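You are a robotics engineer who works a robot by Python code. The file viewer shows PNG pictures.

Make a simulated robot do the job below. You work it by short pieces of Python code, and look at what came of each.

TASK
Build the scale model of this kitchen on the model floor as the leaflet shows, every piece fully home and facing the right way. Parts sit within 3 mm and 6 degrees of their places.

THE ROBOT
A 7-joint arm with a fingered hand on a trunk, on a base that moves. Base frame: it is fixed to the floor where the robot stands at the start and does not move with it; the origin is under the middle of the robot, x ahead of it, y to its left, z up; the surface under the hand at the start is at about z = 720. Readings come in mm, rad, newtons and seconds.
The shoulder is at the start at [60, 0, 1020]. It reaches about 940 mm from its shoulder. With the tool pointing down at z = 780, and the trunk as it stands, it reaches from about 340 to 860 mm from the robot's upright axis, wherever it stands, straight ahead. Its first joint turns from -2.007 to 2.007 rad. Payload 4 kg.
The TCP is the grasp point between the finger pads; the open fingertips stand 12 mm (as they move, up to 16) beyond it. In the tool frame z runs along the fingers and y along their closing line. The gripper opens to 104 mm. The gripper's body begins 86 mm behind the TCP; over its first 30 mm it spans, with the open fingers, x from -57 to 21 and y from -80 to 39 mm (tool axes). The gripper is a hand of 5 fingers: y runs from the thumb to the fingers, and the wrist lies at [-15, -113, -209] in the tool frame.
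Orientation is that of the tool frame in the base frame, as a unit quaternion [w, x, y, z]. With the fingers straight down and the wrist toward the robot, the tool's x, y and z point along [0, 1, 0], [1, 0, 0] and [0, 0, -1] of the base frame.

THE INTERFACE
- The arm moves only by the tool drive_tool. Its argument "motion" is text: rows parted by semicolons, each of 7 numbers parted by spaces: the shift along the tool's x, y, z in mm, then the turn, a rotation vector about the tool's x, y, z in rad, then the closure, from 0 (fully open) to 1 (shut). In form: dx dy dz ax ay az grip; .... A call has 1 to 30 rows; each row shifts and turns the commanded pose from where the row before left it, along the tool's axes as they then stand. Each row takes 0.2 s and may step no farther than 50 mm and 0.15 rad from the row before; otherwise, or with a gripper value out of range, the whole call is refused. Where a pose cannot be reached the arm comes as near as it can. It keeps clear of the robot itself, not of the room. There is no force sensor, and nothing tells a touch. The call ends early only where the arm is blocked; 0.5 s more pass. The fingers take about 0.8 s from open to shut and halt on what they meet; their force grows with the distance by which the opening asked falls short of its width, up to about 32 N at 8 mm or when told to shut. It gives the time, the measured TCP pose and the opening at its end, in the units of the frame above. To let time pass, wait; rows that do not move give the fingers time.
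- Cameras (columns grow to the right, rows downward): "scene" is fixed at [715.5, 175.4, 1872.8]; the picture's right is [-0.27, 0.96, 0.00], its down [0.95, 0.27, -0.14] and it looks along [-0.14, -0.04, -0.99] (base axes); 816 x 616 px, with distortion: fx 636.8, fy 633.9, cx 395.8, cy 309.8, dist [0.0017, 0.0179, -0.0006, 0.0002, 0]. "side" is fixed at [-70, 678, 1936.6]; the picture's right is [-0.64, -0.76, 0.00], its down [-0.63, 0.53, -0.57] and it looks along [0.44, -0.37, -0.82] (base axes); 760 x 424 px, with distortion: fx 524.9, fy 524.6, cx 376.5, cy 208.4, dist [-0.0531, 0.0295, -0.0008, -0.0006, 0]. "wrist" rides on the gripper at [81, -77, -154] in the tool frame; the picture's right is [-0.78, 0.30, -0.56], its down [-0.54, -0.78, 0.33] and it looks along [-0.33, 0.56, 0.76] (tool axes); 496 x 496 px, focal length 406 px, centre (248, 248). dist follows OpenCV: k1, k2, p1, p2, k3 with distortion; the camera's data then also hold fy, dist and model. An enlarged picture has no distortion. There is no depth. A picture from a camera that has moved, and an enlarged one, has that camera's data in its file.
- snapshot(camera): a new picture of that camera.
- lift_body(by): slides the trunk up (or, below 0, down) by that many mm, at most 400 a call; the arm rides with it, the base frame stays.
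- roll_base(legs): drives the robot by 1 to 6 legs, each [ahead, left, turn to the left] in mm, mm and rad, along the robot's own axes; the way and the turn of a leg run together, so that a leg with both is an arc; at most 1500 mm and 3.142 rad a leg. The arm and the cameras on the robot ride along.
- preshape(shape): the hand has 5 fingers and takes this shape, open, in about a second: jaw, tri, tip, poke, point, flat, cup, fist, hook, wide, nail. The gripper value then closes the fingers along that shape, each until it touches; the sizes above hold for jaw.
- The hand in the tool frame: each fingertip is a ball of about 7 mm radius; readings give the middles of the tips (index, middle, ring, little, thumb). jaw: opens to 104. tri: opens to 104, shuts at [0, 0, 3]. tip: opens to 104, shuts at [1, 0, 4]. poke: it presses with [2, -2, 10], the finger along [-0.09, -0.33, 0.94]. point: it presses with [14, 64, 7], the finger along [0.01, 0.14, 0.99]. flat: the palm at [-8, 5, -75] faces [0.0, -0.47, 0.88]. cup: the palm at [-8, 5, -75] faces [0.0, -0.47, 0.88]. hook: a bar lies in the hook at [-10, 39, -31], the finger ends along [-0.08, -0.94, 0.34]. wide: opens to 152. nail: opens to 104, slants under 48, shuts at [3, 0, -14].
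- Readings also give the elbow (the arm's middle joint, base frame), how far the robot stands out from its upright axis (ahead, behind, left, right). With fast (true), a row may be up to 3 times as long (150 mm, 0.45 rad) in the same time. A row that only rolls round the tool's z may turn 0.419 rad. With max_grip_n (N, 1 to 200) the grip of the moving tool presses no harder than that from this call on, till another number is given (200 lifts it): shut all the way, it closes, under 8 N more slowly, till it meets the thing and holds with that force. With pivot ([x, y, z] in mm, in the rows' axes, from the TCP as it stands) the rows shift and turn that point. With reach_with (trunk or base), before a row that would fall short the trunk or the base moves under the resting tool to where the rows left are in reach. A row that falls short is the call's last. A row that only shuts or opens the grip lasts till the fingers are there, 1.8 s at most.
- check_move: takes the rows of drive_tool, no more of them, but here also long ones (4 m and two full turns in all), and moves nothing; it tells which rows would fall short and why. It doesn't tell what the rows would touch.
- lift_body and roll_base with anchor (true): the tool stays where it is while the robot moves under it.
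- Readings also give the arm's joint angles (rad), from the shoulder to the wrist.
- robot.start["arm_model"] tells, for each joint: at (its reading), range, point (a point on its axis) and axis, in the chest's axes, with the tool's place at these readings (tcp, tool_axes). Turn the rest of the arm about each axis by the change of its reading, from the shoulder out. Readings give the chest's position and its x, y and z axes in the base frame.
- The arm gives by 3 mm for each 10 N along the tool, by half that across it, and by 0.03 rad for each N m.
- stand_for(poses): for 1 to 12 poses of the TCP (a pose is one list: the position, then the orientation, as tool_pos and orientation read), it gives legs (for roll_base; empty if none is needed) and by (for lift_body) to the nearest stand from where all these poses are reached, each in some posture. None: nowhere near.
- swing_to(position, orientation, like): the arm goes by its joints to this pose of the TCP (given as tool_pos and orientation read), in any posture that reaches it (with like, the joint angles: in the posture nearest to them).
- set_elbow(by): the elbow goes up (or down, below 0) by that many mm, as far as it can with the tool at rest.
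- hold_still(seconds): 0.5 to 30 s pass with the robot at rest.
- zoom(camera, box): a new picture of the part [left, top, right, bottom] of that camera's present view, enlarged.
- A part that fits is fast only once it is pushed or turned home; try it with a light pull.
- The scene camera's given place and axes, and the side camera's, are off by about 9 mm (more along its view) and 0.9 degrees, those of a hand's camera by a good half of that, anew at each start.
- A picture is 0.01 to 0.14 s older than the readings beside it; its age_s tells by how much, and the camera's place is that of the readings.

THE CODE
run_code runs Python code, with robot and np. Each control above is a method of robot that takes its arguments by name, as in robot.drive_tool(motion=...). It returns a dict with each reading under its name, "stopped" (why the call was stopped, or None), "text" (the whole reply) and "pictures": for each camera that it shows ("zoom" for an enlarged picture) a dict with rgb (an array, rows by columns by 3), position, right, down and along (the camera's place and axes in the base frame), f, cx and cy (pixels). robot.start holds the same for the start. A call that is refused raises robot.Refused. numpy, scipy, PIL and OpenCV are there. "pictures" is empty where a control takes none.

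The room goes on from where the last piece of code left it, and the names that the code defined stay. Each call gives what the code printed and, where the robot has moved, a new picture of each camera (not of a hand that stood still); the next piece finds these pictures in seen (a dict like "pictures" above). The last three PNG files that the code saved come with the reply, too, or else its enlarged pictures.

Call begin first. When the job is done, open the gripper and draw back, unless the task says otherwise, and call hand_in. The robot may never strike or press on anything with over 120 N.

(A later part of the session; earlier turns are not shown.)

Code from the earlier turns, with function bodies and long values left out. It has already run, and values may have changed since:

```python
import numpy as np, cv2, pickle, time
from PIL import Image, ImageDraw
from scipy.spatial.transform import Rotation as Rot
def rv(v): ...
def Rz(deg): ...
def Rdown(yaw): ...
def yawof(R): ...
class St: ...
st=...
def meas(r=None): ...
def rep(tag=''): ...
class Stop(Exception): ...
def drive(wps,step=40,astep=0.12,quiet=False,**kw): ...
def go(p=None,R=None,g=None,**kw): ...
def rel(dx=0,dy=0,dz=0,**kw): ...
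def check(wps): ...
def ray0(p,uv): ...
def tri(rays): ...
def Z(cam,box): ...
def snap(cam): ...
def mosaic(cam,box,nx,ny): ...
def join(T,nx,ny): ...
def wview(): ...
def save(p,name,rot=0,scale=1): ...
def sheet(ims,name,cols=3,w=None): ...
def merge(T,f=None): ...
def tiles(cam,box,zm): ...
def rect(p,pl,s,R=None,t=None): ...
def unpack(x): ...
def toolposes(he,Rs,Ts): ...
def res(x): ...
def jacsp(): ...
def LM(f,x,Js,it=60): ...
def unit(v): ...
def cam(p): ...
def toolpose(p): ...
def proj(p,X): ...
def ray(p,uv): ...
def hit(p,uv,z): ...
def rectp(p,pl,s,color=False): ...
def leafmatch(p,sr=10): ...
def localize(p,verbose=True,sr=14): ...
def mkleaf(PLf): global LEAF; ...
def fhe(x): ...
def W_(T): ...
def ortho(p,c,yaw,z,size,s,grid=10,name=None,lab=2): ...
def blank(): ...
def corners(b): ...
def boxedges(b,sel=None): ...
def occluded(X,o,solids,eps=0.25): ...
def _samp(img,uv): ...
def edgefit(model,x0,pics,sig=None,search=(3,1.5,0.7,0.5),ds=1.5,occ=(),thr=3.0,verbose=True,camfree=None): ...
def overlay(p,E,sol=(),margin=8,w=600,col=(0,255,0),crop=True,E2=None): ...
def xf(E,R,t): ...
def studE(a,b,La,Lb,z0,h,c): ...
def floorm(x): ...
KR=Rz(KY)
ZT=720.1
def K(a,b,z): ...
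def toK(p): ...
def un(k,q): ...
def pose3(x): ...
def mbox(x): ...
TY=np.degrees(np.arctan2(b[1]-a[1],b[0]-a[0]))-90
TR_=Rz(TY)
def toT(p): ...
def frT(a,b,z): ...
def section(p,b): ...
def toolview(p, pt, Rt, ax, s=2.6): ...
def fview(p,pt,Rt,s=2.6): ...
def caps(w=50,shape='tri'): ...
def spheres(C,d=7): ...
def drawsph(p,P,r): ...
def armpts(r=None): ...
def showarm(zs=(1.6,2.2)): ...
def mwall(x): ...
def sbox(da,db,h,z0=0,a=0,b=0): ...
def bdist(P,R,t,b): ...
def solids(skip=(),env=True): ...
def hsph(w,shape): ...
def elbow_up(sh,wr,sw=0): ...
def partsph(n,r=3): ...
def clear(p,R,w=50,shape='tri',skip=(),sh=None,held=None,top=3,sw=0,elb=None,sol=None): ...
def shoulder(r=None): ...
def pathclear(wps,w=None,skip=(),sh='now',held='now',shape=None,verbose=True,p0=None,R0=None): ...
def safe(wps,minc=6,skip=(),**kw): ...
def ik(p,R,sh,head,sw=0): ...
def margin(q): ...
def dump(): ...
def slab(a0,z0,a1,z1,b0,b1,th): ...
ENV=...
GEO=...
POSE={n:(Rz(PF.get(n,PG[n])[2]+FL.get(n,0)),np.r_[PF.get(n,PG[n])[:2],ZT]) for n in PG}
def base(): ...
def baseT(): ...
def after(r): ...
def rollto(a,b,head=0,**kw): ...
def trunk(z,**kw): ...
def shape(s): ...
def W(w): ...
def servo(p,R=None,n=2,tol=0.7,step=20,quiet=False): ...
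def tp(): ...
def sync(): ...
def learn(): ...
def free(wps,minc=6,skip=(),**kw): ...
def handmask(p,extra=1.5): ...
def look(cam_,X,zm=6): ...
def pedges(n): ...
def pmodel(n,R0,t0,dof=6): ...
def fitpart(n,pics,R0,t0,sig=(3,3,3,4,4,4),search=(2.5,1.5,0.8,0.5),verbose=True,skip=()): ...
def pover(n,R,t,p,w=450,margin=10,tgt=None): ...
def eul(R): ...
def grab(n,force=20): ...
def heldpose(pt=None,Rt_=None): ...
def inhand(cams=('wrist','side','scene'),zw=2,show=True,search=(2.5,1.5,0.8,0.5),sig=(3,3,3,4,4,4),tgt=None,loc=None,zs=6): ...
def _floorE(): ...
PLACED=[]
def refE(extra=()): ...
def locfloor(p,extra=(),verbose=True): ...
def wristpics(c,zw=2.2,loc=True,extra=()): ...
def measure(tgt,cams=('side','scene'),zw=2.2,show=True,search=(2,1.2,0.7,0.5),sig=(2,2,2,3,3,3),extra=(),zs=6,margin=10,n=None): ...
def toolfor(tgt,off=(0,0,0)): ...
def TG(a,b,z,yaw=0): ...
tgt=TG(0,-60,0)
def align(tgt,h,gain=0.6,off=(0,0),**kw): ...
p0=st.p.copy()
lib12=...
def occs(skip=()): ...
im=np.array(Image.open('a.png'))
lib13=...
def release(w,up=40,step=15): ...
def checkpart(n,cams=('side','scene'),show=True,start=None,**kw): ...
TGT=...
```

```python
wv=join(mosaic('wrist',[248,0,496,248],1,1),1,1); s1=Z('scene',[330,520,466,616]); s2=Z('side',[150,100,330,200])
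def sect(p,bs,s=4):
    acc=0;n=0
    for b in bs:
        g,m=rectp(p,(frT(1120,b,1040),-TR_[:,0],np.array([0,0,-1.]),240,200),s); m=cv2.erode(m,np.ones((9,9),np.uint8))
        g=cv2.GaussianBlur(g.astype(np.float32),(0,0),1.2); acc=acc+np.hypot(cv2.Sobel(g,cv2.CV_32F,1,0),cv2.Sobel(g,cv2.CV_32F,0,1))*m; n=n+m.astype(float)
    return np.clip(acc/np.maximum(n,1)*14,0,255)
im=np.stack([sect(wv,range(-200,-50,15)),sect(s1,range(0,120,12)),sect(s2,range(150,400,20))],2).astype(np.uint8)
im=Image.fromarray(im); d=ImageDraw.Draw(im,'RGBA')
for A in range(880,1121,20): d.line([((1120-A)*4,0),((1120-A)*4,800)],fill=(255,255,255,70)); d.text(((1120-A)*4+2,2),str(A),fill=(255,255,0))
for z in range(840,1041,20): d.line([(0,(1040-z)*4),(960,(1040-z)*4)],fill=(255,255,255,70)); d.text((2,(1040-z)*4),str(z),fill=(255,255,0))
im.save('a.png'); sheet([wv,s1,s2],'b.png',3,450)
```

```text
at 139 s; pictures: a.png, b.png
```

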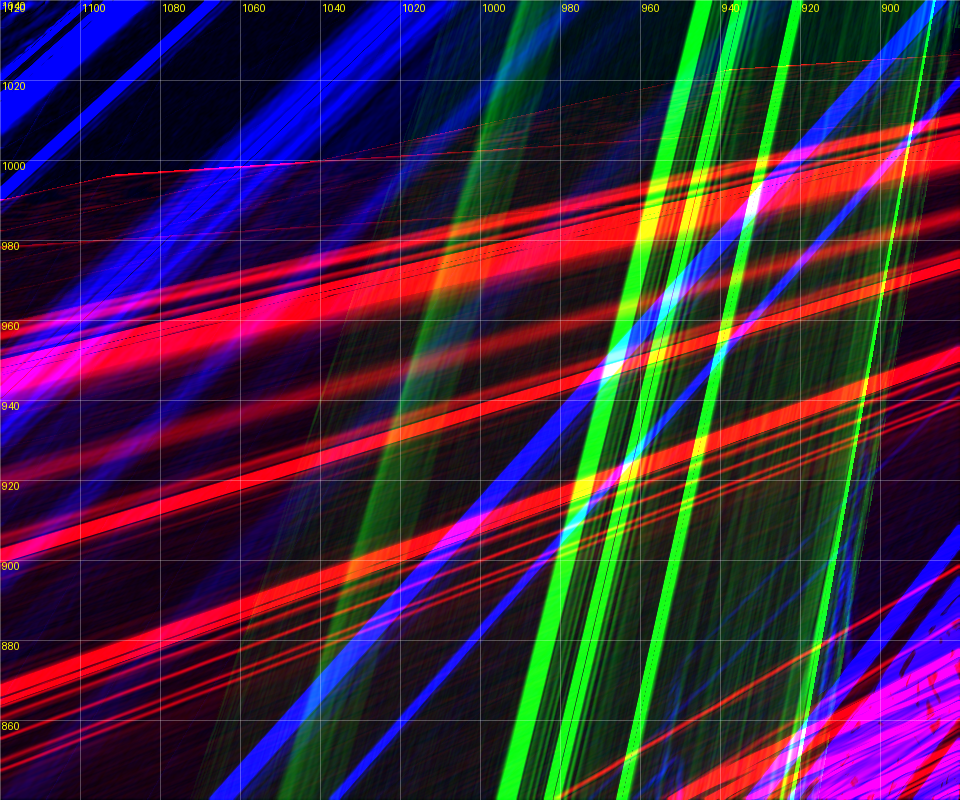

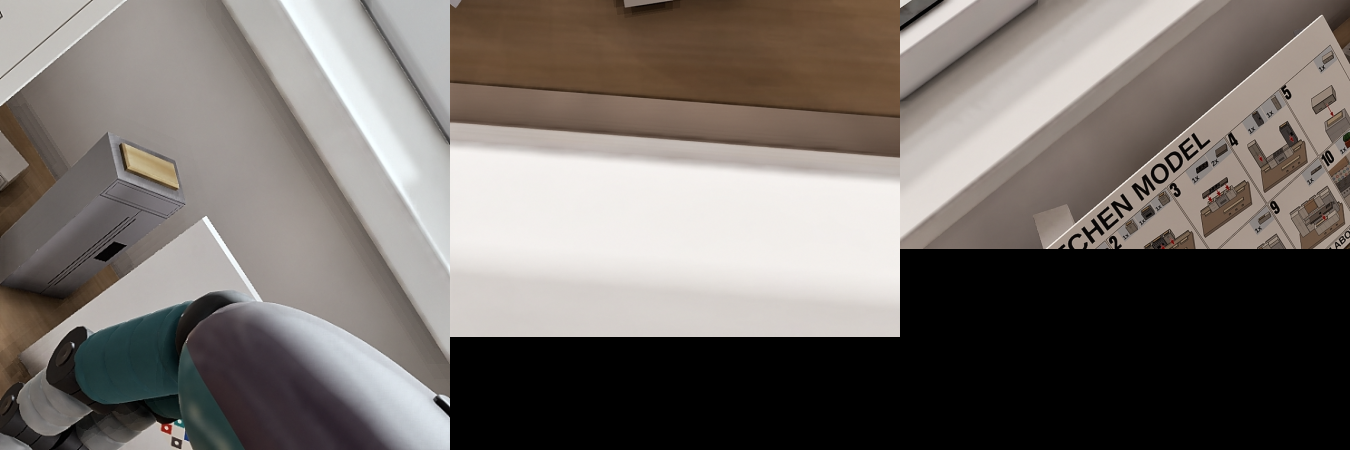

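```python
lib14=r'''
class Fast:
    def __init__(s,skip=(),near=None,rad=520,only=None):
        L=solids(skip)
        if near is not None: L=[q for q in L if bdist(np.array([near]),*q[1:])[0]<rad]
        s.n=[q[0] for q in L]; s.R=np.array([q[1] for q in L]); b=np.array([q[3] for q in L],float)
        s.h=(b[:,1::2]-b[:,0::2])/2; s.c=np.array([q[2] for q in L])+np.einsum('kij,kj->ki',s.R,(b[:,1::2]+b[:,0::2])/2)
        s.RR=s.R.transpose(1,0,2).reshape(3,-1); s.cc=np.einsum('ki,kij->kj',s.c,s.R)
    def d(s,P):
        q=abs((P@s.RR).reshape(len(P),-1,3)-s.cc)-s.h
        return np.sqrt((np.maximum(q,0)**2).sum(2))+np.minimum(q.max(2),0)
def armsph(p,R,sh,sws=(0,)):
    wr=p+R@np.array([-15,-113,-209.]); L=np.linalg.norm(wr-sh); t=np.linspace(0.06,0.7,9); Ps=[]
    for sw in sws:
        e=elbow_up(sh+(wr-sh)*max(0,1-690/L),wr,sw); Ps.append(wr+(e-wr)*t[:,None])
    return np.vstack(Ps),np.tile(41+10*t,len(sws)),L
def graspR(n,k,phi,chi=0):
    R,t=POSE[n]; yaw=np.degrees(np.arctan2(R[1,0],R[0,0]))
    return Rdown(yaw+k)@rv([0,np.radians(phi),0])@rv([np.radians(chi),0,0])
def graspP(n,R,dz,along=0,k=0):
    """fingertip middles dz under the top of the body"""
    Rp,t=POSE[n]; e=Rp@Rz(k)@[0,1,0]
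    return t+Rp@[0,0,GEO[n][0][5]-dz]+e*along-R@[0,0,3.5]
def gscore(F,p,R,w,shp,sh,n=None,sws=(-0.3,0.3)):
    P,r=hsph(w,shp); P=P@R.T+p; A,ra,L=armsph(p,R,sh,sws); D=F.d(np.vstack([P,A]))-np.r_[r,ra][:,None]
    for j,nm in enumerate(F.n):
        if nm==n or nm=='table': D[:,j]+=15
    i,j=np.unravel_index(D.argmin(),D.shape); c=D[i,j]
    return (round(c,1),F.n[j]+('/arm' if i>=len(P) else '/%d'%i)) if 680-L+15>c else (round(695-L,1),'reach')
def survey(n,sh,skip=(),shp='tri',ks=(0,90,180,270),dz=12,extra=16,chis=(0,),phis=range(-45,46,5),alongs=(0,)):
    F=Fast(skip,POSE[n][1]); b=GEO[n][0]
    for k in ks:
        w=(b[1]-b[0] if k%180==0 else b[3]-b[2])+extra; out=[]
        for phi in phis:
            for chi in chis:
                for al in alongs:
                    R=graspR(n,k,phi,chi); out.append(gscore(F,graspP(n,R,dz,al,k),R,w,shp,sh,n)+(phi,chi,al))
        print(n,k,'yawT %.0f'%((yawof(graspR(n,k,0))-TY+180)%360-180),[(float(o[0]),)+o[1:] for o in sorted(out,reverse=True)[:3]])
'''
open('lib14.py','w').write(lib14); exec(lib14)
def SH(a,b,z): return frT(a+59,b,z)
for n,sh in [('range',SH(350,100,1380)),('cabB',SH(350,-100,1380)),('ofc',SH(350,0,1380)),('stool3',SH(350,150,1380)),('stool2',SH(350,-100,1380)),('up2',SH(350,-130,1380))]:
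    print('--',n); survey(n,sh,skip=() if n in('range','cabB') else ('fridge','pantry','range','cabB')+(('wall',) if n in('stool2','up2') else ()),dz=12 if n!='ofc' else 8,chis=(-10,0,10))
print('without pantry, fridge')
survey('range',SH(350,100,1380),skip=('pantry','fridge'),chis=(-10,0,10)); survey('cabB',SH(350,-100,1380),skip=('pantry','fridge'),chis=(-10,0,10))
survey('pantry',SH(350,100,1380),dz=15); survey('fridge',SH(350,0,1380),dz=15)
```

```text
-- range
range 0 yawT 92 [(8.2, 'strut/53', -10, -10, 0), (-1.0, 'sill/3', -5, 0, 0), (-1.1, 'strut/53', -15, -10, 0)]
range 90 yawT -178 [(-45.6, 'sill/2', -5, 10, 0), (-46.2, 'sill/2', 0, 10, 0), (-46.4, 'sill/2', -10, 10, 0)]
range 180 yawT -88 [(-21.9, 'sill/53', 10, 10, 0), (-26.1, 'leaflet/arm', 15, 10, 0), (-27.6, 'sill/53', 5, 10, 0)]
range 270 yawT 2 [(-19.8, 'leaflet/arm', 15, 10, 0), (-21.3, 'leaflet/0', 10, 10, 0), (-21.6, 'leaflet/arm', 25, 10, 0)]
-- cabB
cabB 0 yawT -178 [(-36.0, 'sill/2', 5, 10, 0), (-36.6, 'sill/2', 0, 10, 0), (-36.8, 'sill/1', 10, 10, 0)]
cabB 90 yawT -88 [(-8.8, 'leaflet/arm', 15, 0, 0), (-14.0, 'wall/4', 20, 0, 0), (-17.4, 'wall/3', 15, 10, 0)]
cabB 180 yawT 2 [(-0.7, 'wall/3', -5, 10, 0), (-1.1, 'wall/3', 0, 10, 0), (-1.2, 'wall/3', -10, 10, 0)]
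cabB 270 yawT 92 [(-1.4, 'fridge/98', -10, 0, 0), (-2.5, 'sill/1', 0, 0, 0), (-2.7, 'fridge/98', -5, 0, 0)]
-- ofc
ofc 0 yawT 13 [(4.3, 'room/98', 20, 10, 0), (4.1, 'leaflet/arm', 20, 0, 0), (3.9, 'room/98', 25, 10, 0)]
ofc 90 yawT 103 [(16.4, 'table/89', -20, 0, 0), (13.2, 'sill/0', -15, 0, 0), (10.8, 'wall/0', -25, 0, 0)]
ofc 180 yawT -167 [(-45.7, 'sill/1', 10, 10, 0), (-45.9, 'sill/0', 30, 10, 0), (-47.7, 'sill/0', 15, 10, 0)]
ofc 270 yawT -77 [(-19.7, 'room/53', 0, 0, 0), (-24.4, 'sill/53', 10, 10, 0), (-25.2, 'leaflet/arm', 5, 0, 0)]
-- stool3
stool3 0 yawT -19 [(22.0, 'reach', -15, -10, 0), (14.2, 'leaflet/1', -10, -10, 0), (13.7, 'leaflet/arm', -15, 0, 0)]
stool3 90 yawT 71 [(0.5, 'leaflet/arm', 10, -10, 0), (-0.8, 'leaflet/53', 5, 0, 0), (-5.7, 'leaflet/arm', 5, -10, 0)]
stool3 180 yawT 161 [(-17.3, 'sill/0', -45, 10, 0), (-22.5, 'sill/0', -40, 10, 0), (-28.0, 'sill/0', -35, 10, 0)]
stool3 270 yawT -109 [(-10.1, 'reach', 30, 10, 0), (-10.3, 'reach', 25, 10, 0), (-11.7, 'reach', 35, 10, 0)]
-- stool2
stool2 0 yawT 66 [(22.5, 'stool2/89', -20, 0, 0), (22.5, 'stool2/89', -25, 0, 0), (22.5, 'stool2/89', -30, 0, 0)]
stool2 90 yawT 156 [(-34.6, 'reach', -25, 10, 0), (-35.6, 'sill/1', -20, 10, 0), (-39.4, 'reach', -30, 10, 0)]
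stool2 180 yawT -114 [(-3.4, 'rack/127', 35, 0, 0), (-3.4, 'rack/127', 30, 10, 0), (-7.9, 'rack/127', 35, 10, 0)]
stool2 270 yawT -24 [(22.5, 'stool2/72', 15, 0, 0), (21.9, 'rack/67', 20, 0, 0), (21.4, 'room/97', 10, 0, 0)]
-- up2
up2 0 yawT -5 [(15.6, 'up2/106', -5, 10, 0), (15.3, 'up2/88', 0, 10, 0), (15.0, 'up2/88', 5, 10, 0)]
up2 90 yawT 85 [(22.5, 'up2/89', -35, 0, 0), (22.5, 'up2/89', -40, 0, 0), (22.5, 'up2/72', -45, 0, 0)]
up2 180 yawT 175 [(-34.1, 'reach', -5, 10, 0), (-34.4, 'sill/3', 0, 10, 0), (-35.7, 'sill/3', 5, 10, 0)]
up2 270 yawT -95 [(22.5, 'up2/72', 30, 0, 0), (22.2, 'rack/131', 35, 0, 0), (21.9, 'up2/89', 35, -10, 0)]
without pantry, fridge
range 0 yawT 92 [(8.2, 'strut/53', -10, -10, 0), (-1.0, 'sill/3', -5, 0, 0), (-1.1, 'strut/53', -15, -10, 0)]
range 90 yawT -178 [(-45.6, 'sill/2', -5, 10, 0), (-46.2, 'sill/2', 0, 10, 0), (-46.4, 'sill/2', -10, 10, 0)]
range 180 yawT -88 [(-21.9, 'sill/53', 10, 10, 0), (-26.1, 'leaflet/arm', 15, 10, 0), (-27.6, 'sill/53', 5, 10, 0)]
range 270 yawT 2 [(-19.8, 'leaflet/arm', 15, 10, 0), (-21.3, 'leaflet/0', 10, 10, 0), (-21.6, 'leaflet/arm', 25, 10, 0)]
cabB 0 yawT -178 [(-36.0, 'sill/2', 5, 10, 0), (-36.6, 'sill/2', 0, 10, 0), (-36.8, 'sill/1', 10, 10, 0)]
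cabB 90 yawT -88 [(-8.8, 'leaflet/arm', 15, 0, 0), (-14.0, 'wall/4', 20, 0, 0), (-17.4, 'wall/3', 15, 10, 0)]
cabB 180 yawT 2 [(1.3, 'wall/3', -30, 10, 0), (-0.7, 'wall/3', -5, 10, 0), (-1.1, 'wall/3', 0, 10, 0)]
cabB 270 yawT 92 [(14.4, 'wall/53', -5, 10, 0), (11.1, 'wall/48', -10, 10, 0), (6.0, 'wall/46', -15, 10, 0)]
pantry 0 yawT -119 [(16.4, 'reach', 25, 0, 0), (14.4, 'reach', 20, 0, 0), (10.8, 'reach', 15, 0, 0)]
pantry 90 yawT -29 [(-4.2, 'sill/79', 5, 0, 0), (-5.4, 'sill/79', 0, 0, 0), (-7.1, 'sill/78', -5, 0, 0)]
pantry 180 yawT 61 [(-1.6, 'sill/127', -15, 0, 0), (-2.2, 'leaflet/3', -20, 0, 0), (-5.0, 'sill/127', -10, 0, 0)]
pantry 270 yawT 151 [(7.7, 'sill/4', -35, 0, 0), (6.2, 'sill/4', -40, 0, 0), (5.9, 'sill/60', -30, 0, 0)]
fridge 0 yawT 58 [(22.3, 'leaflet/4', -45, 0, 0), (21.8, 'wall/60', -40, 0, 0), (20.4, 'wall/60', -35, 0, 0)]
fridge 90 yawT 148 [(13.0, 'sill/3', -25, 0, 0), (11.5, 'sill/4', -20, 0, 0), (10.9, 'wall/15', -30, 0, 0)]
fridge 180 yawT -122 [(21.8, 'wall/98', 0, 0, 0), (20.2, 'wall/98', 5, 0, 0), (19.0, 'wall/98', 10, 0, 0)]
fridge 270 yawT -32 [(17.0, 'leaflet/46', 15, 0, 0), (9.5, 'leaflet/3', 10, 0, 0), (9.3, 'wall/32', 20, 0, 0)]
at 139 s; pictures: none, as the robot has not moved
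```

```python
trunk(1380); 
free([(frT(520,-40,1150),Rdown(TY+40),st.g)])
t0=st.r['time']; rollto(230,0); print(st.r['time']-t0); print(st.r['text'])
```

```text
chest [110.9, -39.4, 1378.3] tcp [ 560.4  -60.  1318.6]
clear [(300.5, 'leaflet/hand'), (336.9, 'strut/hand'), (345.0, 'cabA/hand'), (386.8, 'wall/hand')]
 t=146 pos [ 513.6   72.  1151.7] err [-2.92 -0.13  1.7 ] aerr [-0.18  0.18 -0.27] yaw 52.1 w 57.1 q [-0.61  0.74 -0.93  2.3  -1.3  -1.01  0.76] 
base (array([225.08,   2.22]), np.float64(0.19987819875669466)) tcpT [ 642.76   27.07 1152.  ] yawT 40.3
1.9000000000000057
time: 147.5
tool_pos: [622.1, 163.9, 1152.0]
orientation: [0.0, 0.32, 0.947, -0.003]
gripper_width: 57.1
shape: tri
fingertips: [[9.5, 36.5, 4.7], [-9.5, 34.7, 4.1], [-24.5, -6.9, -56.5], [-35.4, -8.2, -62.7], [0.7, -36.8, 3.8]]
joint angles: [-0.604, 0.744, -0.93, 2.295, -1.309, -1.016, 0.761]
elbow: [439.4, 233.9, 1640.6]
trunk travel left (down, up): [-961.0, 29.0]
robot x, y, heading: [219.4, 50.3, 0.219]
stands out: [482.0, 276.0, 276.0, 276.0]
chest position: [219.5, 53.5, 1381.0]
chest axes: [[0.9763, 0.2164, -0.0011], [-0.2164, 0.9763, -0.0009], [0.0009, 0.0011, 1.0]]
at 148 s; pictures: scene, wrist, side
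```

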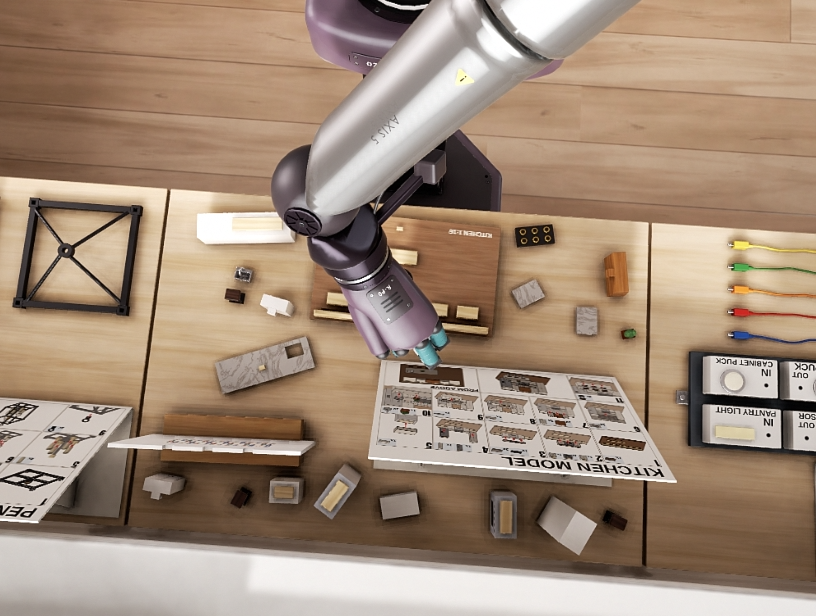

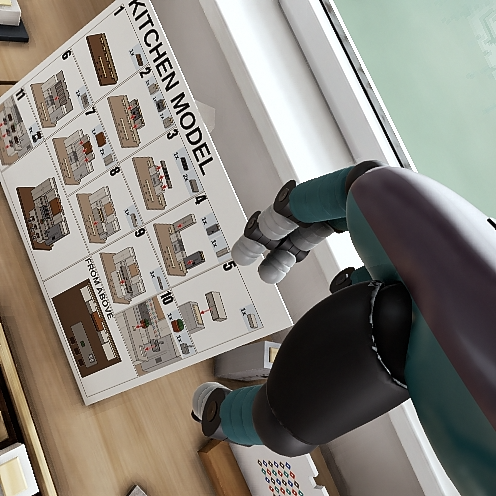

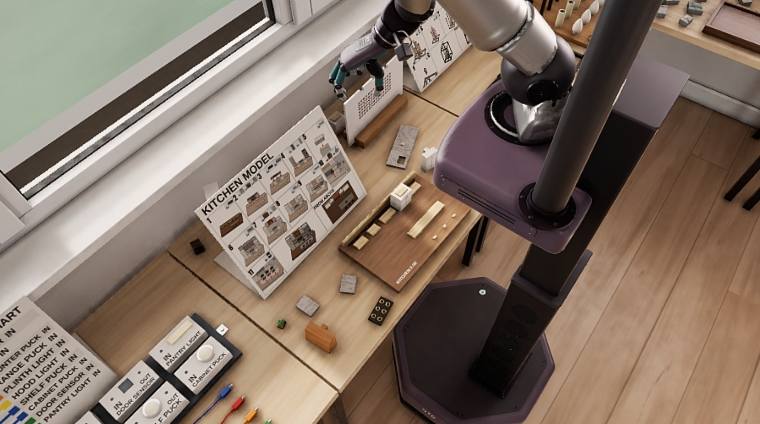

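```python
sd=snap('side'); print([toT(hit(sd,(473,372),z))[:2] for z in (150,200,250)], baseT())
rollto(350,30)
free([(frT(800,-20,1120),Rdown(TY+90),st.g),(frT(880,-20,1030),Rdown(TY+135),st.g)],minc=25)
print(st.r['text']); v1=wview(); save(v1,'a.png')
```

```text
[array([185.16,  41.19]), array([182.3 ,  59.03]), array([179.44,  76.86])] (array([225.08,   2.22]), np.float64(0.19987819875669466))
base (array([346.35,  26.85]), np.float64(0.25717397826977617)) tcpT [ 767.07   54.83 1152.5 ] yawT 40.5
clear [(42.1, 'leaflet/hand'), (64.5, 'frame/hand'), (86.8, 'sill/hand'), (206.5, 'wall/hand')]
 t=153 pos [ 862.4  170.  1028.6] err [-1.52  1.35 -1.4 ] aerr [ 0.15  0.21 -0.12] yaw 147.2 w 57.1 q [-0.17  1.39 -0.75  1.14 -2.11 -1.6   0.08] 
time: 153.2
tool_pos: [862.4, 170.0, 1028.6]
orientation: [-0.001, -0.479, 0.878, 0.002]
gripper_width: 57.1
shape: tri
fingertips: [[9.5, 36.5, 4.7], [-9.5, 34.7, 4.1], [-24.5, -6.9, -56.5], [-35.4, -8.2, -62.7], [0.7, -36.8, 3.8]]
joint angles: [-0.175, 1.393, -0.75, 1.143, -2.108, -1.597, 0.077]
elbow: [710.4, 248.0, 1443.5]
joints allow a turn about the tool's z of: [5.934, -3.491]
trunk travel left (down, up): [-961.0, 29.0]
robot x, y, heading: [332.7, 100.3, 0.22]
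stands out: [687.0, 276.0, 276.0, 276.0]
chest position: [336.9, 105.4, 1380.7]
chest axes: [[0.9759, 0.2182, -0.0021], [-0.2182, 0.9759, -0.0006], [0.0019, 0.0011, 1.0]]
at 153 s; pictures: scene, wrist, side, a.png
```

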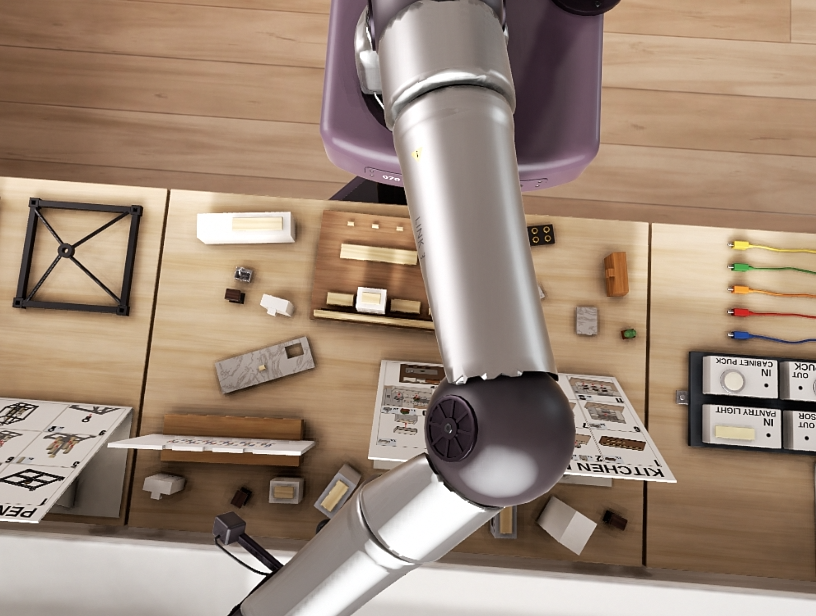

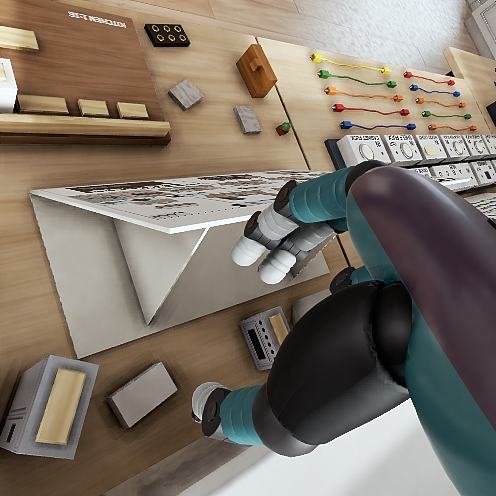

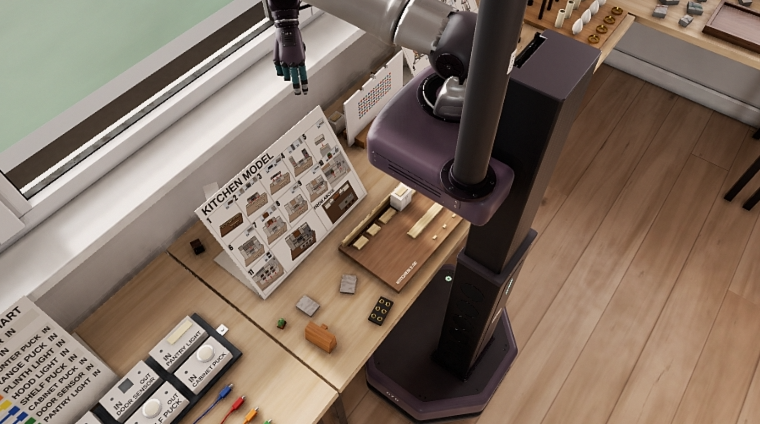

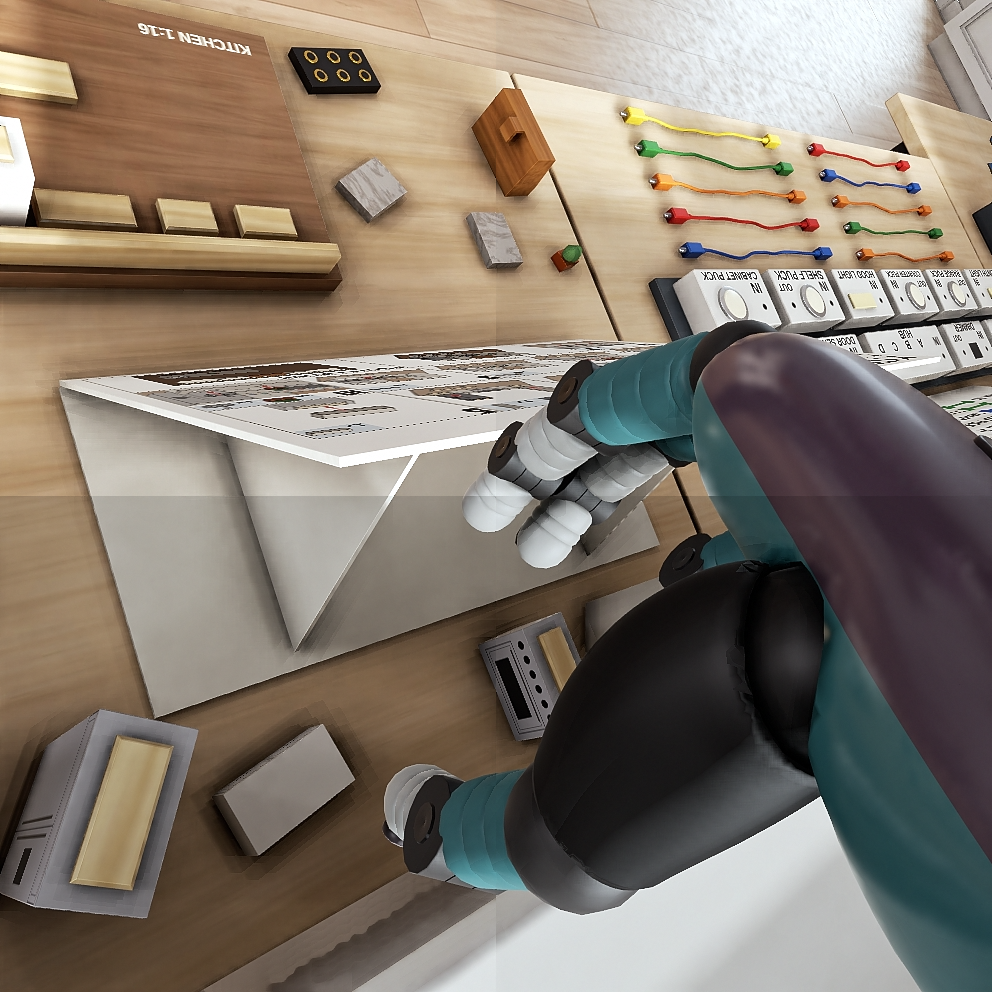

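```python
locfloor(v1)
def hitb(p,uv,b):
    o,d=ray(p,uv); o,d=toT(o),toT(d); return o+d*(b-o[1])/d[1]
f=toT(hit(v1,(297,650),ZT+4)); print(f); g_=hitb(v1,(417,455),f[1]); print(g_, hitb(v1,(341,466),-12), toT(hit(v1,(587,555),ZT+4)))
k=(g_[0]-f[0])/(g_[2]-f[2]); 
for z in range(850,990,10):
    if f[0]+k*(z-f[2])<666+(z-722)*153/265+4: print('meets at',z,f[0]+k*(z-f[2])); break
blank()
```

```text
locfloor [-0.64  0.41 -0.58 -0.9  -0.55  0.12] inl 0.73 of 312 sd [0.33 0.42 0.61]
[849.35  71.04 724.1 ]
[797.19  71.04 903.96] [819.13 -12.   982.85] [849.88 321.09 724.1 ]
meets at 930 789.6412451321014
at 153 s; pictures: none, as the robot has not moved
```

```python
def gus(b):
    R=TR_@rv([0,np.arctan2(790-849.5,930-724),0]); o=frT(849.5,0,724)
    return [(R,o,[-d,1,b-3,b+3,z0,z1]) for d,z0,z1 in ((110,0,70),(55,70,140),(25,140,180),(8,180,215))]
ENV['strut']=gus(71)+gus(322)
lib15=r'''
from scipy.optimize import minimize
def swivel(r=None):
    r=r or st.r; A=armpts(r); sh,wr,e=A[1],A[5],A[3]; u=unit(wr-sh); v=unit(np.array([0,0,1.])-u[2]*u); d=e-sh-((e-sh)@u)*u
    return float(np.arctan2(np.cross(v,d)@u,v@d))
class Plan:
    def __init__(s,n,sh,shp='tri',w=52,skip=(),sws=(-0.6,0,0.6),tau=2.5):
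        s.n=n; s.sh=sh; s.F=Fast(tuple(skip)+(n,),POSE[n][1]+[0,0,150],330); s.P,s.r=hsph(w,shp); s.sws=sws; s.tau=tau
        s.own=[(POSE[n][0],POSE[n][1],b) for b in GEO[n]]; s.Q,s.rq=partsph(n); s.Q=s.Q[::2]; s.rq=s.rq[::2]
        s.bonus=np.array([14. if k=='table' else (4 if k in POSE and k!='wall' else 0) for k in s.F.n]); s.tab=np.array([k=='table' for k in s.F.n])
    def dists(s,p,R,Qh=None,own=True):
        P=s.P@R.T+p; A,ra,L=armsph(p,R,s.sh,s.sws); X=np.vstack([P,A]); r=np.r_[s.r,ra]
        D=s.F.d(X)-r[:,None]+s.bonus; out=[D.min(0),[ (692-L)*1.0+10]]
        if own: out.append([min((bdist(P,*o)-s.r).min() for o in s.own)+12])
        if Qh is not None: out.append((s.F.d(Qh@R.T+p)-3).min(0)+s.tab*22+3)
        return np.concatenate(out)
    def cost(s,p,R,Qh=None): return np.exp(-np.clip(s.dists(p,R,Qh),-60,200)/s.tau).sum()
    def grasp(s,k,x0,lim):
        def pose(x):
            R=graspR(s.n,k+x[0],x[1],x[2]); return graspP(s.n,R,x[4],x[3],k),R
        o=minimize(lambda x:s.tau*np.log(s.cost(*pose(x)))+0.01*(x[0]**2+x[2]**2),x0,bounds=lim,method='L-BFGS-B')
        s.gp,s.gR=pose(o.x); print('grasp',o.x,'clear',clear(s.gp,s.gR,2*(s.P[:,1].max()*0+26),'tri',sh=s.sh,top=4) if False else s.name(s.gp,s.gR)); return o.x
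    def name(s,p,R,Qh=None):
        d=s.dists(p,R,Qh); names=s.F.n+['reach','own']+(['H'+k for k in s.F.n] if Qh is not None else [])
        return [(names[i],round(float(d[i]),1)) for i in np.argsort(d)[:3]]
    def path(s,init,N=22,it=120,wsm=0.004,zend=None):
        Rp,tp=POSE[s.n]; s.Qh=((s.Q@Rp.T+tp)-s.gp)@s.gR; L=120.
        keys=[(s.gp,s.gR)]+init; kx=np.array([np.r_[p-s.gp,L*Rot.from_matrix(R@s.gR.T).as_rotvec()] for p,R in keys])
        u=np.r_[0,np.cumsum(np.linalg.norm(np.diff(kx,axis=0),axis=1))]; X=np.stack([np.interp(np.linspace(0,u[-1],N+1),u,kx[:,j]) for j in range(6)],1)
        def pose(x): return s.gp+x[:3],rv(x[3:]/L)@s.gR
        zs=X[:,2].copy(); fz=[0,1,3,4,5]
        def f(y):
            X=np.zeros((N+1,6)); X[:,2]=zs; X[1:,fz]=y.reshape(N,5); c=np.zeros(N+1); G=np.zeros((N+1,6))
            for i in range(1,N+1):
                c[i]=s.cost(*pose(X[i]),s.Qh)
                for j in fz:
                    x=X[i].copy(); x[j]+=0.05; G[i,j]=(s.cost(*pose(x),s.Qh)-c[i])/0.05
            T=c.sum()+np.exp(-25/s.tau); D=np.diff(X,axis=0); D2=np.diff(D,axis=0); g=s.tau*G/T
            g[1:]+=2*wsm*0.3*D; g[:-1]-=2*wsm*0.3*D; g[2:]+=2*wsm*D2*3; g[1:-1]-=4*wsm*D2*3; g[:-2]+=2*wsm*D2*3
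            return s.tau*np.log(T)+wsm*0.3*(D[:,fz]**2).sum()+3*wsm*(D2[:,fz]**2).sum(),g[1:][:,fz].ravel()
        o=minimize(f,X[1:,fz].ravel(),jac=True,method='L-BFGS-B',options=dict(maxiter=it,maxfun=it+30))
        X[1:,fz]=o.x.reshape(N,5); s.wp=[pose(x) for x in X]; return s.wp
    def show(s,every=2):
        for i,(p,R) in enumerate(s.wp):
            if i%every==0: print(i,toT(p).round(0),'yawT %.0f'%(yawof(R)-TY),'z',toT(R[:,2]),s.name(p,R,s.Qh if i else None))
'''
open('lib15.py','w').write(lib15); exec(lib15)
print(swivel())
t0=time.time()
for bb in (0,100,150):
    pl=Plan('range',SH(370,bb,1405),w=50)
    pl.grasp(0,[0,-8,-5,0,12],[(-8,8),(-35,35),(-12,12),(-15,15),(10,16)])
pl2=Plan('range',SH(370,100,1405),w=82); pl2.grasp(270,[0,10,15,0,14],[(-8,8),(-35,35),(-25,25),(-3,3),(12,24)])
print(time.time()-t0)
```

```text
-0.7644266911485135
grasp [  6.82 -18.33   0.15 -13.74  16.  ] clear [('leaflet', 11.6), ('pantry', 11.8), ('sill', 13.5)]
grasp [  6.01 -19.14  -0.54 -15.    16.  ] clear [('pantry', 11.6), ('leaflet', 11.9), ('strut', 13.5)]
grasp [  6.64 -18.9    0.03 -14.63  16.  ] clear [('pantry', 11.6), ('leaflet', 11.9), ('strut', 13.9)]
grasp [ 4.96 12.05 14.06  3.   12.  ] clear [('room', -3.1), ('leaflet', 1.1), ('own', 15.4)]
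2.329223155975342
at 153 s; pictures: none, as the robot has not moved
```

```python
t0=time.time()
pl=Plan('range',SH(370,80,1405),w=50,sws=(-0.9,-0.3,0.3))
pl.grasp(0,[0,-15,0,-10,14],[(-4,4),(-35,35),(-6,6),(-15,15),(10,16)])
best=None
for init in ([(frT(915,200,830),Rdown(TY+115)@rv([0,-0.1,0])),(frT(900,200,900),Rdown(TY+110)),(frT(890,200,1060),Rdown(TY+95))],
             [(frT(925,200,830),Rdown(TY+80)@rv([-0.3,-0.0,0])),(frT(910,200,900),Rdown(TY+60)@rv([-0.3,0,0])),(frT(890,200,1060),Rdown(TY+60))]):
    pl.path(init,N=24,it=150); pl.show(2); c=min(pl.dists(p,R,pl.Qh).min() for p,R in pl.wp[1:]); print('min',c,time.time()-t0)
    if best is None or c>best[0]: best=(c,pl.wp)
```

```text
grasp [  4.   -16.2   -1.74 -12.11  16.  ] clear [('leaflet', 10.3), ('pantry', 11.5), ('sill', 11.9)]
0 [929. 216. 759.] yawT 97 z [ 0.27  0.06 -0.96] [('leaflet', 10.3), ('pantry', 11.5), ('sill', 11.9)]
2 [933. 219. 781.] yawT 111 z [ 0.4   0.03 -0.92] [('sill', 11.5), ('leaflet', 11.6), ('strut', 12.9)]
4 [933. 216. 803.] yawT 122 z [ 0.47  0.08 -0.88] [('sill', 13.8), ('pantry', 14.4), ('leaflet', 14.8)]
6 [929. 214. 825.] yawT 130 z [ 0.46  0.16 -0.87] [('sill', 17.2), ('leaflet', 17.5), ('pantry', 19.1)]
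8 [924. 213. 850.] yawT 135 z [ 0.42  0.21 -0.89] [('leaflet', 15.8), ('sill', 17.0), ('pantry', 29.3)]
10 [918. 211. 876.] yawT 136 z [ 0.37  0.22 -0.9 ] [('sill', 16.9), ('leaflet', 18.9), ('Hsill', 29.0)]
12 [912. 208. 902.] yawT 135 z [ 0.34  0.21 -0.92] [('sill', 19.1), ('leaflet', 25.1), ('Hsill', 25.3)]
14 [909. 206. 928.] yawT 133 z [ 0.32  0.19 -0.93] [('sill', 22.9), ('leaflet', 25.6), ('Hsill', 25.8)]
16 [907. 205. 955.] yawT 132 z [ 0.3   0.17 -0.94] [('sill', 24.9), ('Hsill', 25.6), ('leaflet', 30.1)]
18 [907. 205. 981.] yawT 132 z [ 0.27  0.16 -0.95] [('Hsill', 26.6), ('sill', 35.4), ('leaflet', 39.5)]
20 [ 908.  206. 1007.] yawT 132 z [ 0.24  0.13 -0.96] [('Hsill', 33.8), ('Hleaflet', 44.1), ('leaflet', 50.3)]
22 [ 909.  206. 1034.] yawT 133 z [ 0.21  0.12 -0.97] [('Hleaflet', 47.2), ('Hsill', 53.5), ('leaflet', 65.3)]
24 [ 910.  206. 1060.] yawT 134 z [ 0.19  0.11 -0.98] [('Hleaflet', 61.6), ('frame', 74.7), ('Hsill', 76.8)]
min 10.65409419658846 19.467095851898193
0 [929. 216. 759.] yawT 97 z [ 0.27  0.06 -0.96] [('leaflet', 10.3), ('pantry', 11.5), ('sill', 11.9)]
2 [925. 218. 781.] yawT 100 z [ 0.21  0.18 -0.96] [('sill', 1.5), ('strut', 4.2), ('strut', 4.6)]
4 [920. 219. 803.] yawT 101 z [ 0.14  0.27 -0.95] [('sill', -5.0), ('strut', 7.3), ('leaflet', 7.8)]
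6 [911. 219. 825.] yawT 97 z [ 0.11  0.28 -0.95] [('leaflet', -12.9), ('sill', 3.9), ('strut', 6.7)]
8 [897. 219. 848.] yawT 90 z [ 0.12  0.22 -0.97] [('leaflet', -10.5), ('sill', 18.2), ('pantry', 24.6)]
10 [894. 217. 872.] yawT 86 z [ 0.1   0.21 -0.97] [('leaflet', 11.3), ('sill', 20.1), ('pantry', 31.8)]
12 [893. 215. 896.] yawT 84 z [ 0.09  0.22 -0.97] [('sill', 19.9), ('leaflet', 35.6), ('pantry', 45.5)]
14 [892. 213. 923.] yawT 83 z [ 0.08  0.22 -0.97] [('sill', 21.7), ('leaflet', 37.7), ('Hsill', 45.7)]
16 [891. 211. 950.] yawT 82 z [ 0.07  0.23 -0.97] [('Hleaflet', 31.7), ('sill', 37.6), ('leaflet', 39.6)]
18 [890. 208. 978.] yawT 82 z [ 0.06  0.24 -0.97] [('Hleaflet', 24.3), ('leaflet', 49.5), ('Hsill', 53.6)]
20 [ 889.  207. 1005.] yawT 81 z [ 0.05  0.24 -0.97] [('Hleaflet', 15.6), ('leaflet', 55.7), ('Hsill', 60.9)]
22 [ 888.  206. 1033.] yawT 81 z [ 0.04  0.23 -0.97] [('Hleaflet', 27.1), ('leaflet', 64.2), ('Hsill', 74.3)]
24 [ 887.  205. 1060.] yawT 80 z [ 0.03  0.22 -0.97] [('Hleaflet', 51.8), ('leaflet', 81.0), ('Hsill', 93.6)]
min -13.558292492969628 39.22918105125427
at 153 s; pictures: none, as the robot has not moved
```

```python
lib16=r'''
def nowclear(skip=(),top=3):
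    p,R=meas(); return clear(p,R,st.r['gripper_width']+(6 if st.held else 0),st.r['shape'],skip,held=st.held,elb=np.array(st.r['elbow']),top=top)
def follow(wps,chunk=3,minc=4,skip=(),step=14,astep=0.07,g=None):
    g=st.g if g is None else g
    for i in range(0,len(wps),chunk):
        W_=[(p,R,g) for p,R in wps[i:i+chunk]]; sw=swivel()
        c=min(clear(p,R,st.r['gripper_width']+(6 if st.held else 0),st.r['shape'],skip,sh=shoulder(),held=st.held,sw=sw)[0] for p,R,_ in W_)
        if c[0]<minc: raise Stop('ahead %s'%(c,))
        drive(W_,step=step,astep=astep,quiet=True); pm,Rm=meas(); e=pm-st.p; ea=np.linalg.norm(eul(Rm@st.R.T))
        print(toT(pm).round(0),'err',e.round(1),'%.1f'%ea,'sw %.2f'%swivel(),'w',st.r['gripper_width'],'qm %.2f'%margin(np.array(st.r['joint angles'])),nowclear(skip,2))
        if np.linalg.norm(e)>4.5 or ea>1.5: raise Stop('off course')
        learn()
'''
open('lib16.py','w').write(lib16); exec(lib16)
WP=best[1]; pl.wp=WP
print([clear(p,R,54,'tri',sol=[s for s in solids() if s[0]=='range'])[0][0] for p,R in WP[:5]])
free([(frT(840,40,1100),Rdown(TY+120),W(54))],minc=25); trunk(1405); rollto(370,80)
free([(WP[-1][0]+[0,0,30],WP[-1][1],W(54))],minc=25)
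follow(WP[::-1][:15],skip=('range',))
```

```text
[7.8, 6.5, 5.6, 5.3, 11.7]
clear [(45.0, 'leaflet/hand'), (69.3, 'frame/hand'), (93.5, 'sill/hand'), (138.7, 'strut/hand')]
 t=154 pos [ 811.2  218.  1098.8] err [-0.81 -0.71 -1.2 ] aerr [ 0.02 -0.36  0.32] yaw 132.7 w 54.2 q [-0.34  1.14 -0.78  1.51 -2.02 -1.52  0.21] 
chest [337.1, 105.9, 1403.5] tcp [ 810.6  218.5 1120.8]
base (array([372.88,  83.49]), np.float64(-0.14389647832179975)) tcpT [ 862.58   93.19 1121.3 ] yawT 120.3
clear [(74.7, 'frame/hand'), (107.2, 'leaflet/hand'), (132.0, 'sill/hand')]
 t=158 pos [ 845.1  395.  1089.6] err [-0.24 -1.11 -0.4 ] aerr [-0.06  0.22 -0.09] yaw 146.4 w 54.2 q [-0.46  1.2  -0.67  1.39 -1.92 -1.41  0.1 ] 
[ 911.  205. 1036.] err [ 1.5 -0.6  2.7] 0.3 sw -0.63 w 54.2 qm 0.68 [(66.7, 'leaflet/hand'), (78.9, 'frame/hand')]
[906. 206. 995.] err [-2.1  0.2  0.7] 0.3 sw -0.61 w 54.2 qm 0.75 [(42.0, 'leaflet/hand'), (45.8, 'sill/hand')]
[909. 204. 956.] err [ 1.9 -0.6  1.6] 0.4 sw -0.59 w 54.2 qm 0.81 [(22.2, 'sill/hand'), (31.4, 'leaflet/hand')]
[911. 208. 916.] err [0.6 1.2 0.6] 0.2 sw -0.58 w 54.2 qm 0.85 [(18.9, 'sill/hand'), (23.7, 'leaflet/hand')]
[918. 211. 878.] err [0.1 0.2 1.4] 0.3 sw -0.57 w 54.2 qm 0.89 [(15.1, 'sill/hand'), (19.0, 'leaflet/hand')]
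at 165 s; pictures: scene, wrist, side
```

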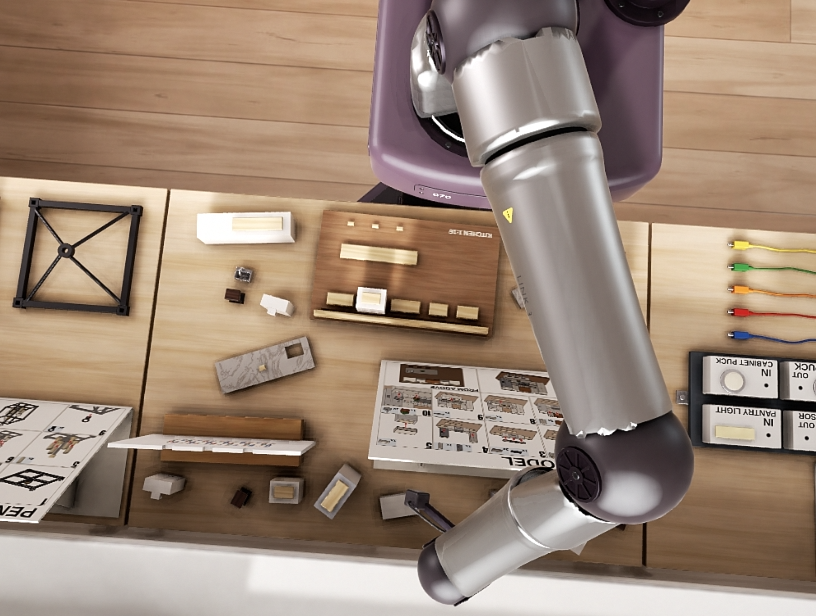

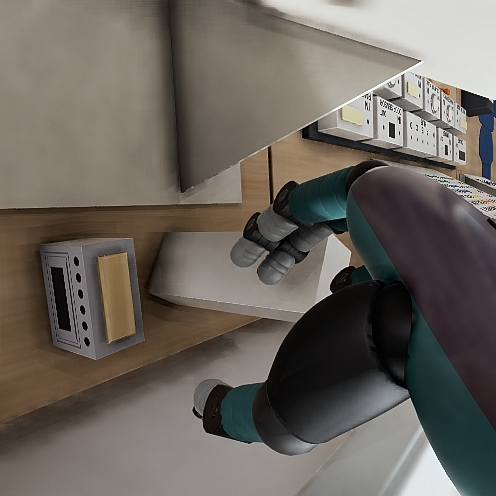

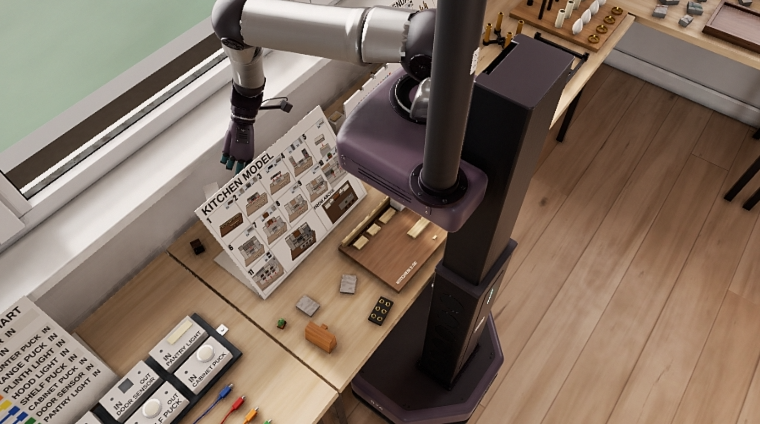

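```python
wp=look('wrist',POSE['range'][1]+[0,0,25],2.5); R,t=fitpart('range',[wp],*POSE['range'],sig=(1.5,1.5,1,.3,.3,1)); print(toT(t-POSE['range'][1]))
im=pover('range',R,t,wp)
follow(WP[::-1][15:],chunk=2,skip=('range',))
wp=look('wrist',POSE['range'][1]+[0,0,25],1.5); sheet([im,pover('range',R,t,wp,margin=25)],'a.png')
```

```text
fit [-0.43  1.77 -0.24 -0.17 -0.07  0.  ] sd [0.02 0.08 0.14 0.07 0.07 0.07] inl wr:284/294
[-0.03  1.74 -0.24]
[925. 215. 849.] err [ 0.3  2.2 -1.3] 0.2 sw -0.56 w 54.2 qm 0.95 [(16.2, 'sill/hand'), (17.5, 'leaflet/hand')]
[928. 215. 826.] err [-1.4  0.2  0.7] 0.5 sw -0.53 w 54.2 qm 0.96 [(15.5, 'pantry/hand'), (17.4, 'leaflet/hand')]
[933. 217. 804.] err [0.2 0.2 1.2] 0.2 sw -0.50 w 54.2 qm 0.91 [(10.4, 'pantry/hand'), (13.4, 'sill/hand')]
[934. 218. 781.] err [ 0.7 -0.1 -0.2] 0.1 sw -0.46 w 54.2 qm 0.85 [(8.4, 'pantry/hand'), (11.1, 'sill/hand')]
[929. 216. 758.] err [-0.2 -0.6 -1.1] 0.1 sw -0.42 w 54.2 qm 0.75 [(7.4, 'pantry/hand'), (10.7, 'leaflet/hand')]
at 171 s; pictures: scene, wrist, side, a.png
```

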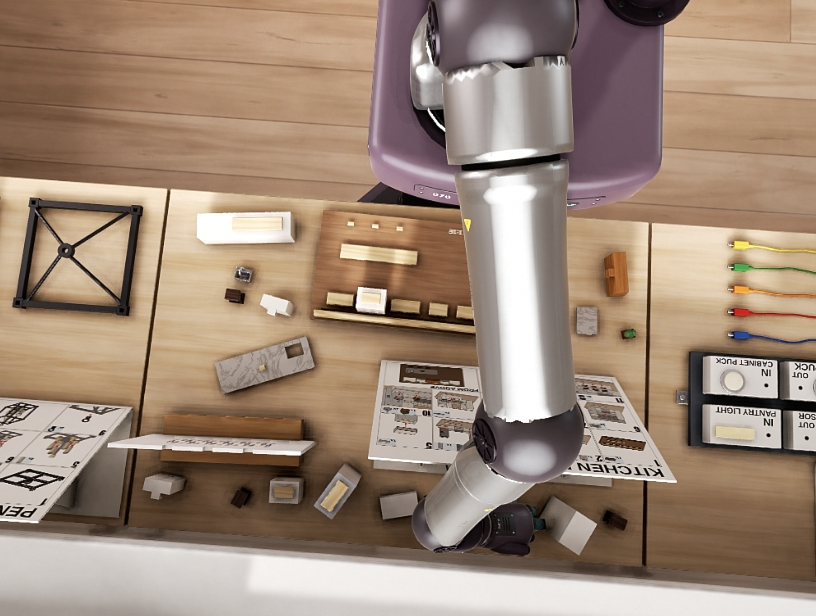

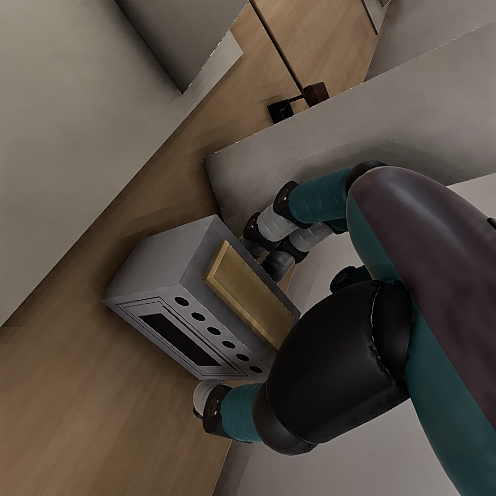

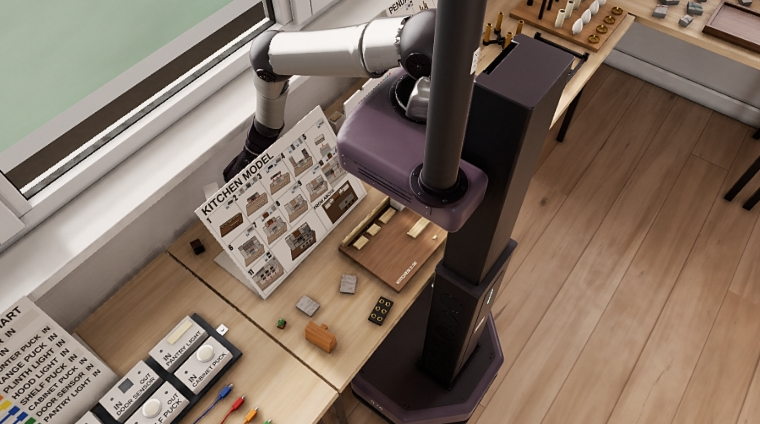

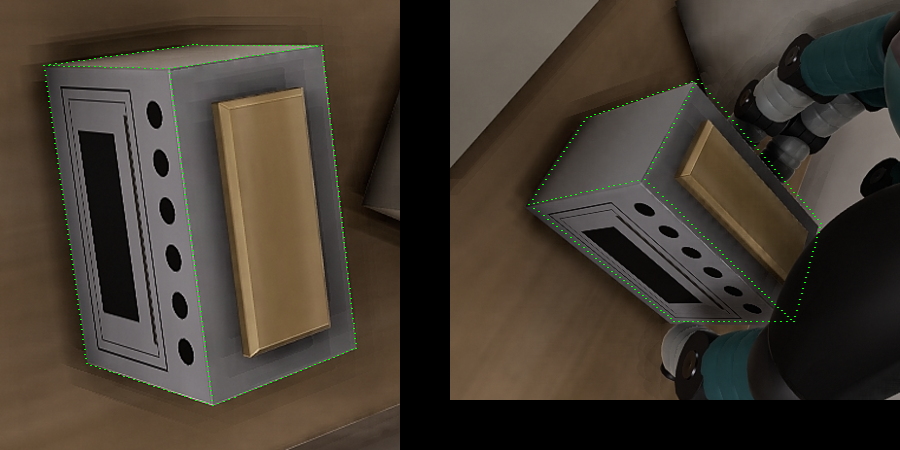

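```python
grab('range',15)
follow(WP[1:3],chunk=2); R,t=inhand(cams=('wrist',),zw=1.6,search=(4,2.5,1.5,0.8,0.5),sig=(4,4,4,6,6,6))
if edgefit.inl[0]>0.6: follow(WP[3:],chunk=3)
```

```text
grip w 31.0 [[9.3, 22.1, 4.2], [-8.7, 20.7, 3.0], [-0.2, -23.9, 3.2]]
[934. 218. 781.] err [ 0.7 -0.9 -0.4] 0.1 sw -0.47 w 30.9 qm 0.85 [(10.8, 'sill/hand'), (11.6, 'pantry/hand')]
fit [ 0.45 -1.87 -0.54 -0.11 -0.87  0.32] sd [0.07 0.15 0.24 0.12 0.09 0.08] inl wr:194/203
in hand: shift [ 0.57 -1.97  0.54] turn [ 0.43 -0.7  -0.44]
[931. 214. 814.] err [ 0.1 -1.4 -0.6] 0.1 sw -0.52 w 30.9 qm 0.94 [(13.7, 'pantry/hand'), (16.1, 'sill/hand')]
[924. 213. 851.] err [0.1 0.6 0.9] 0.2 sw -0.57 w 30.9 qm 0.95 [(15.5, 'leaflet/hand'), (17.5, 'sill/hand')]
[916. 210. 889.] err [0.9 1.1 0.1] 0.4 sw -0.59 w 30.9 qm 0.87 [(18.9, 'sill/hand'), (24.6, 'leaflet/hand')]
[909. 205. 928.] err [ 0.4 -0.3 -0.7] 0.4 sw -0.59 w 30.9 qm 0.83 [(20.9, 'sill/held'), (25.4, 'leaflet/hand')]
[907. 205. 968.] err [-0.4  0.2  0.1] 0.2 sw -0.60 w 30.9 qm 0.78 [(22.9, 'sill/held'), (34.8, 'leaflet/hand')]
[ 908.  204. 1008.] err [ 0.4 -1.3  0.7] 0.3 sw -0.62 w 30.8 qm 0.73 [(31.2, 'sill/held'), (41.7, 'leaflet/held')]
[ 909.  207. 1048.] err [-1.   0.7  1.2] 0.1 sw -0.63 w 30.8 qm 0.66 [(50.7, 'leaflet/held'), (63.8, 'sill/held')]
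[ 911.  207. 1059.] err [ 0.2  0.4 -0.7] 0.4 sw -0.64 w 30.8 qm 0.64 [(58.9, 'leaflet/held'), (73.6, 'sill/held')]
at 184 s; pictures: scene, wrist, side, a.png
```

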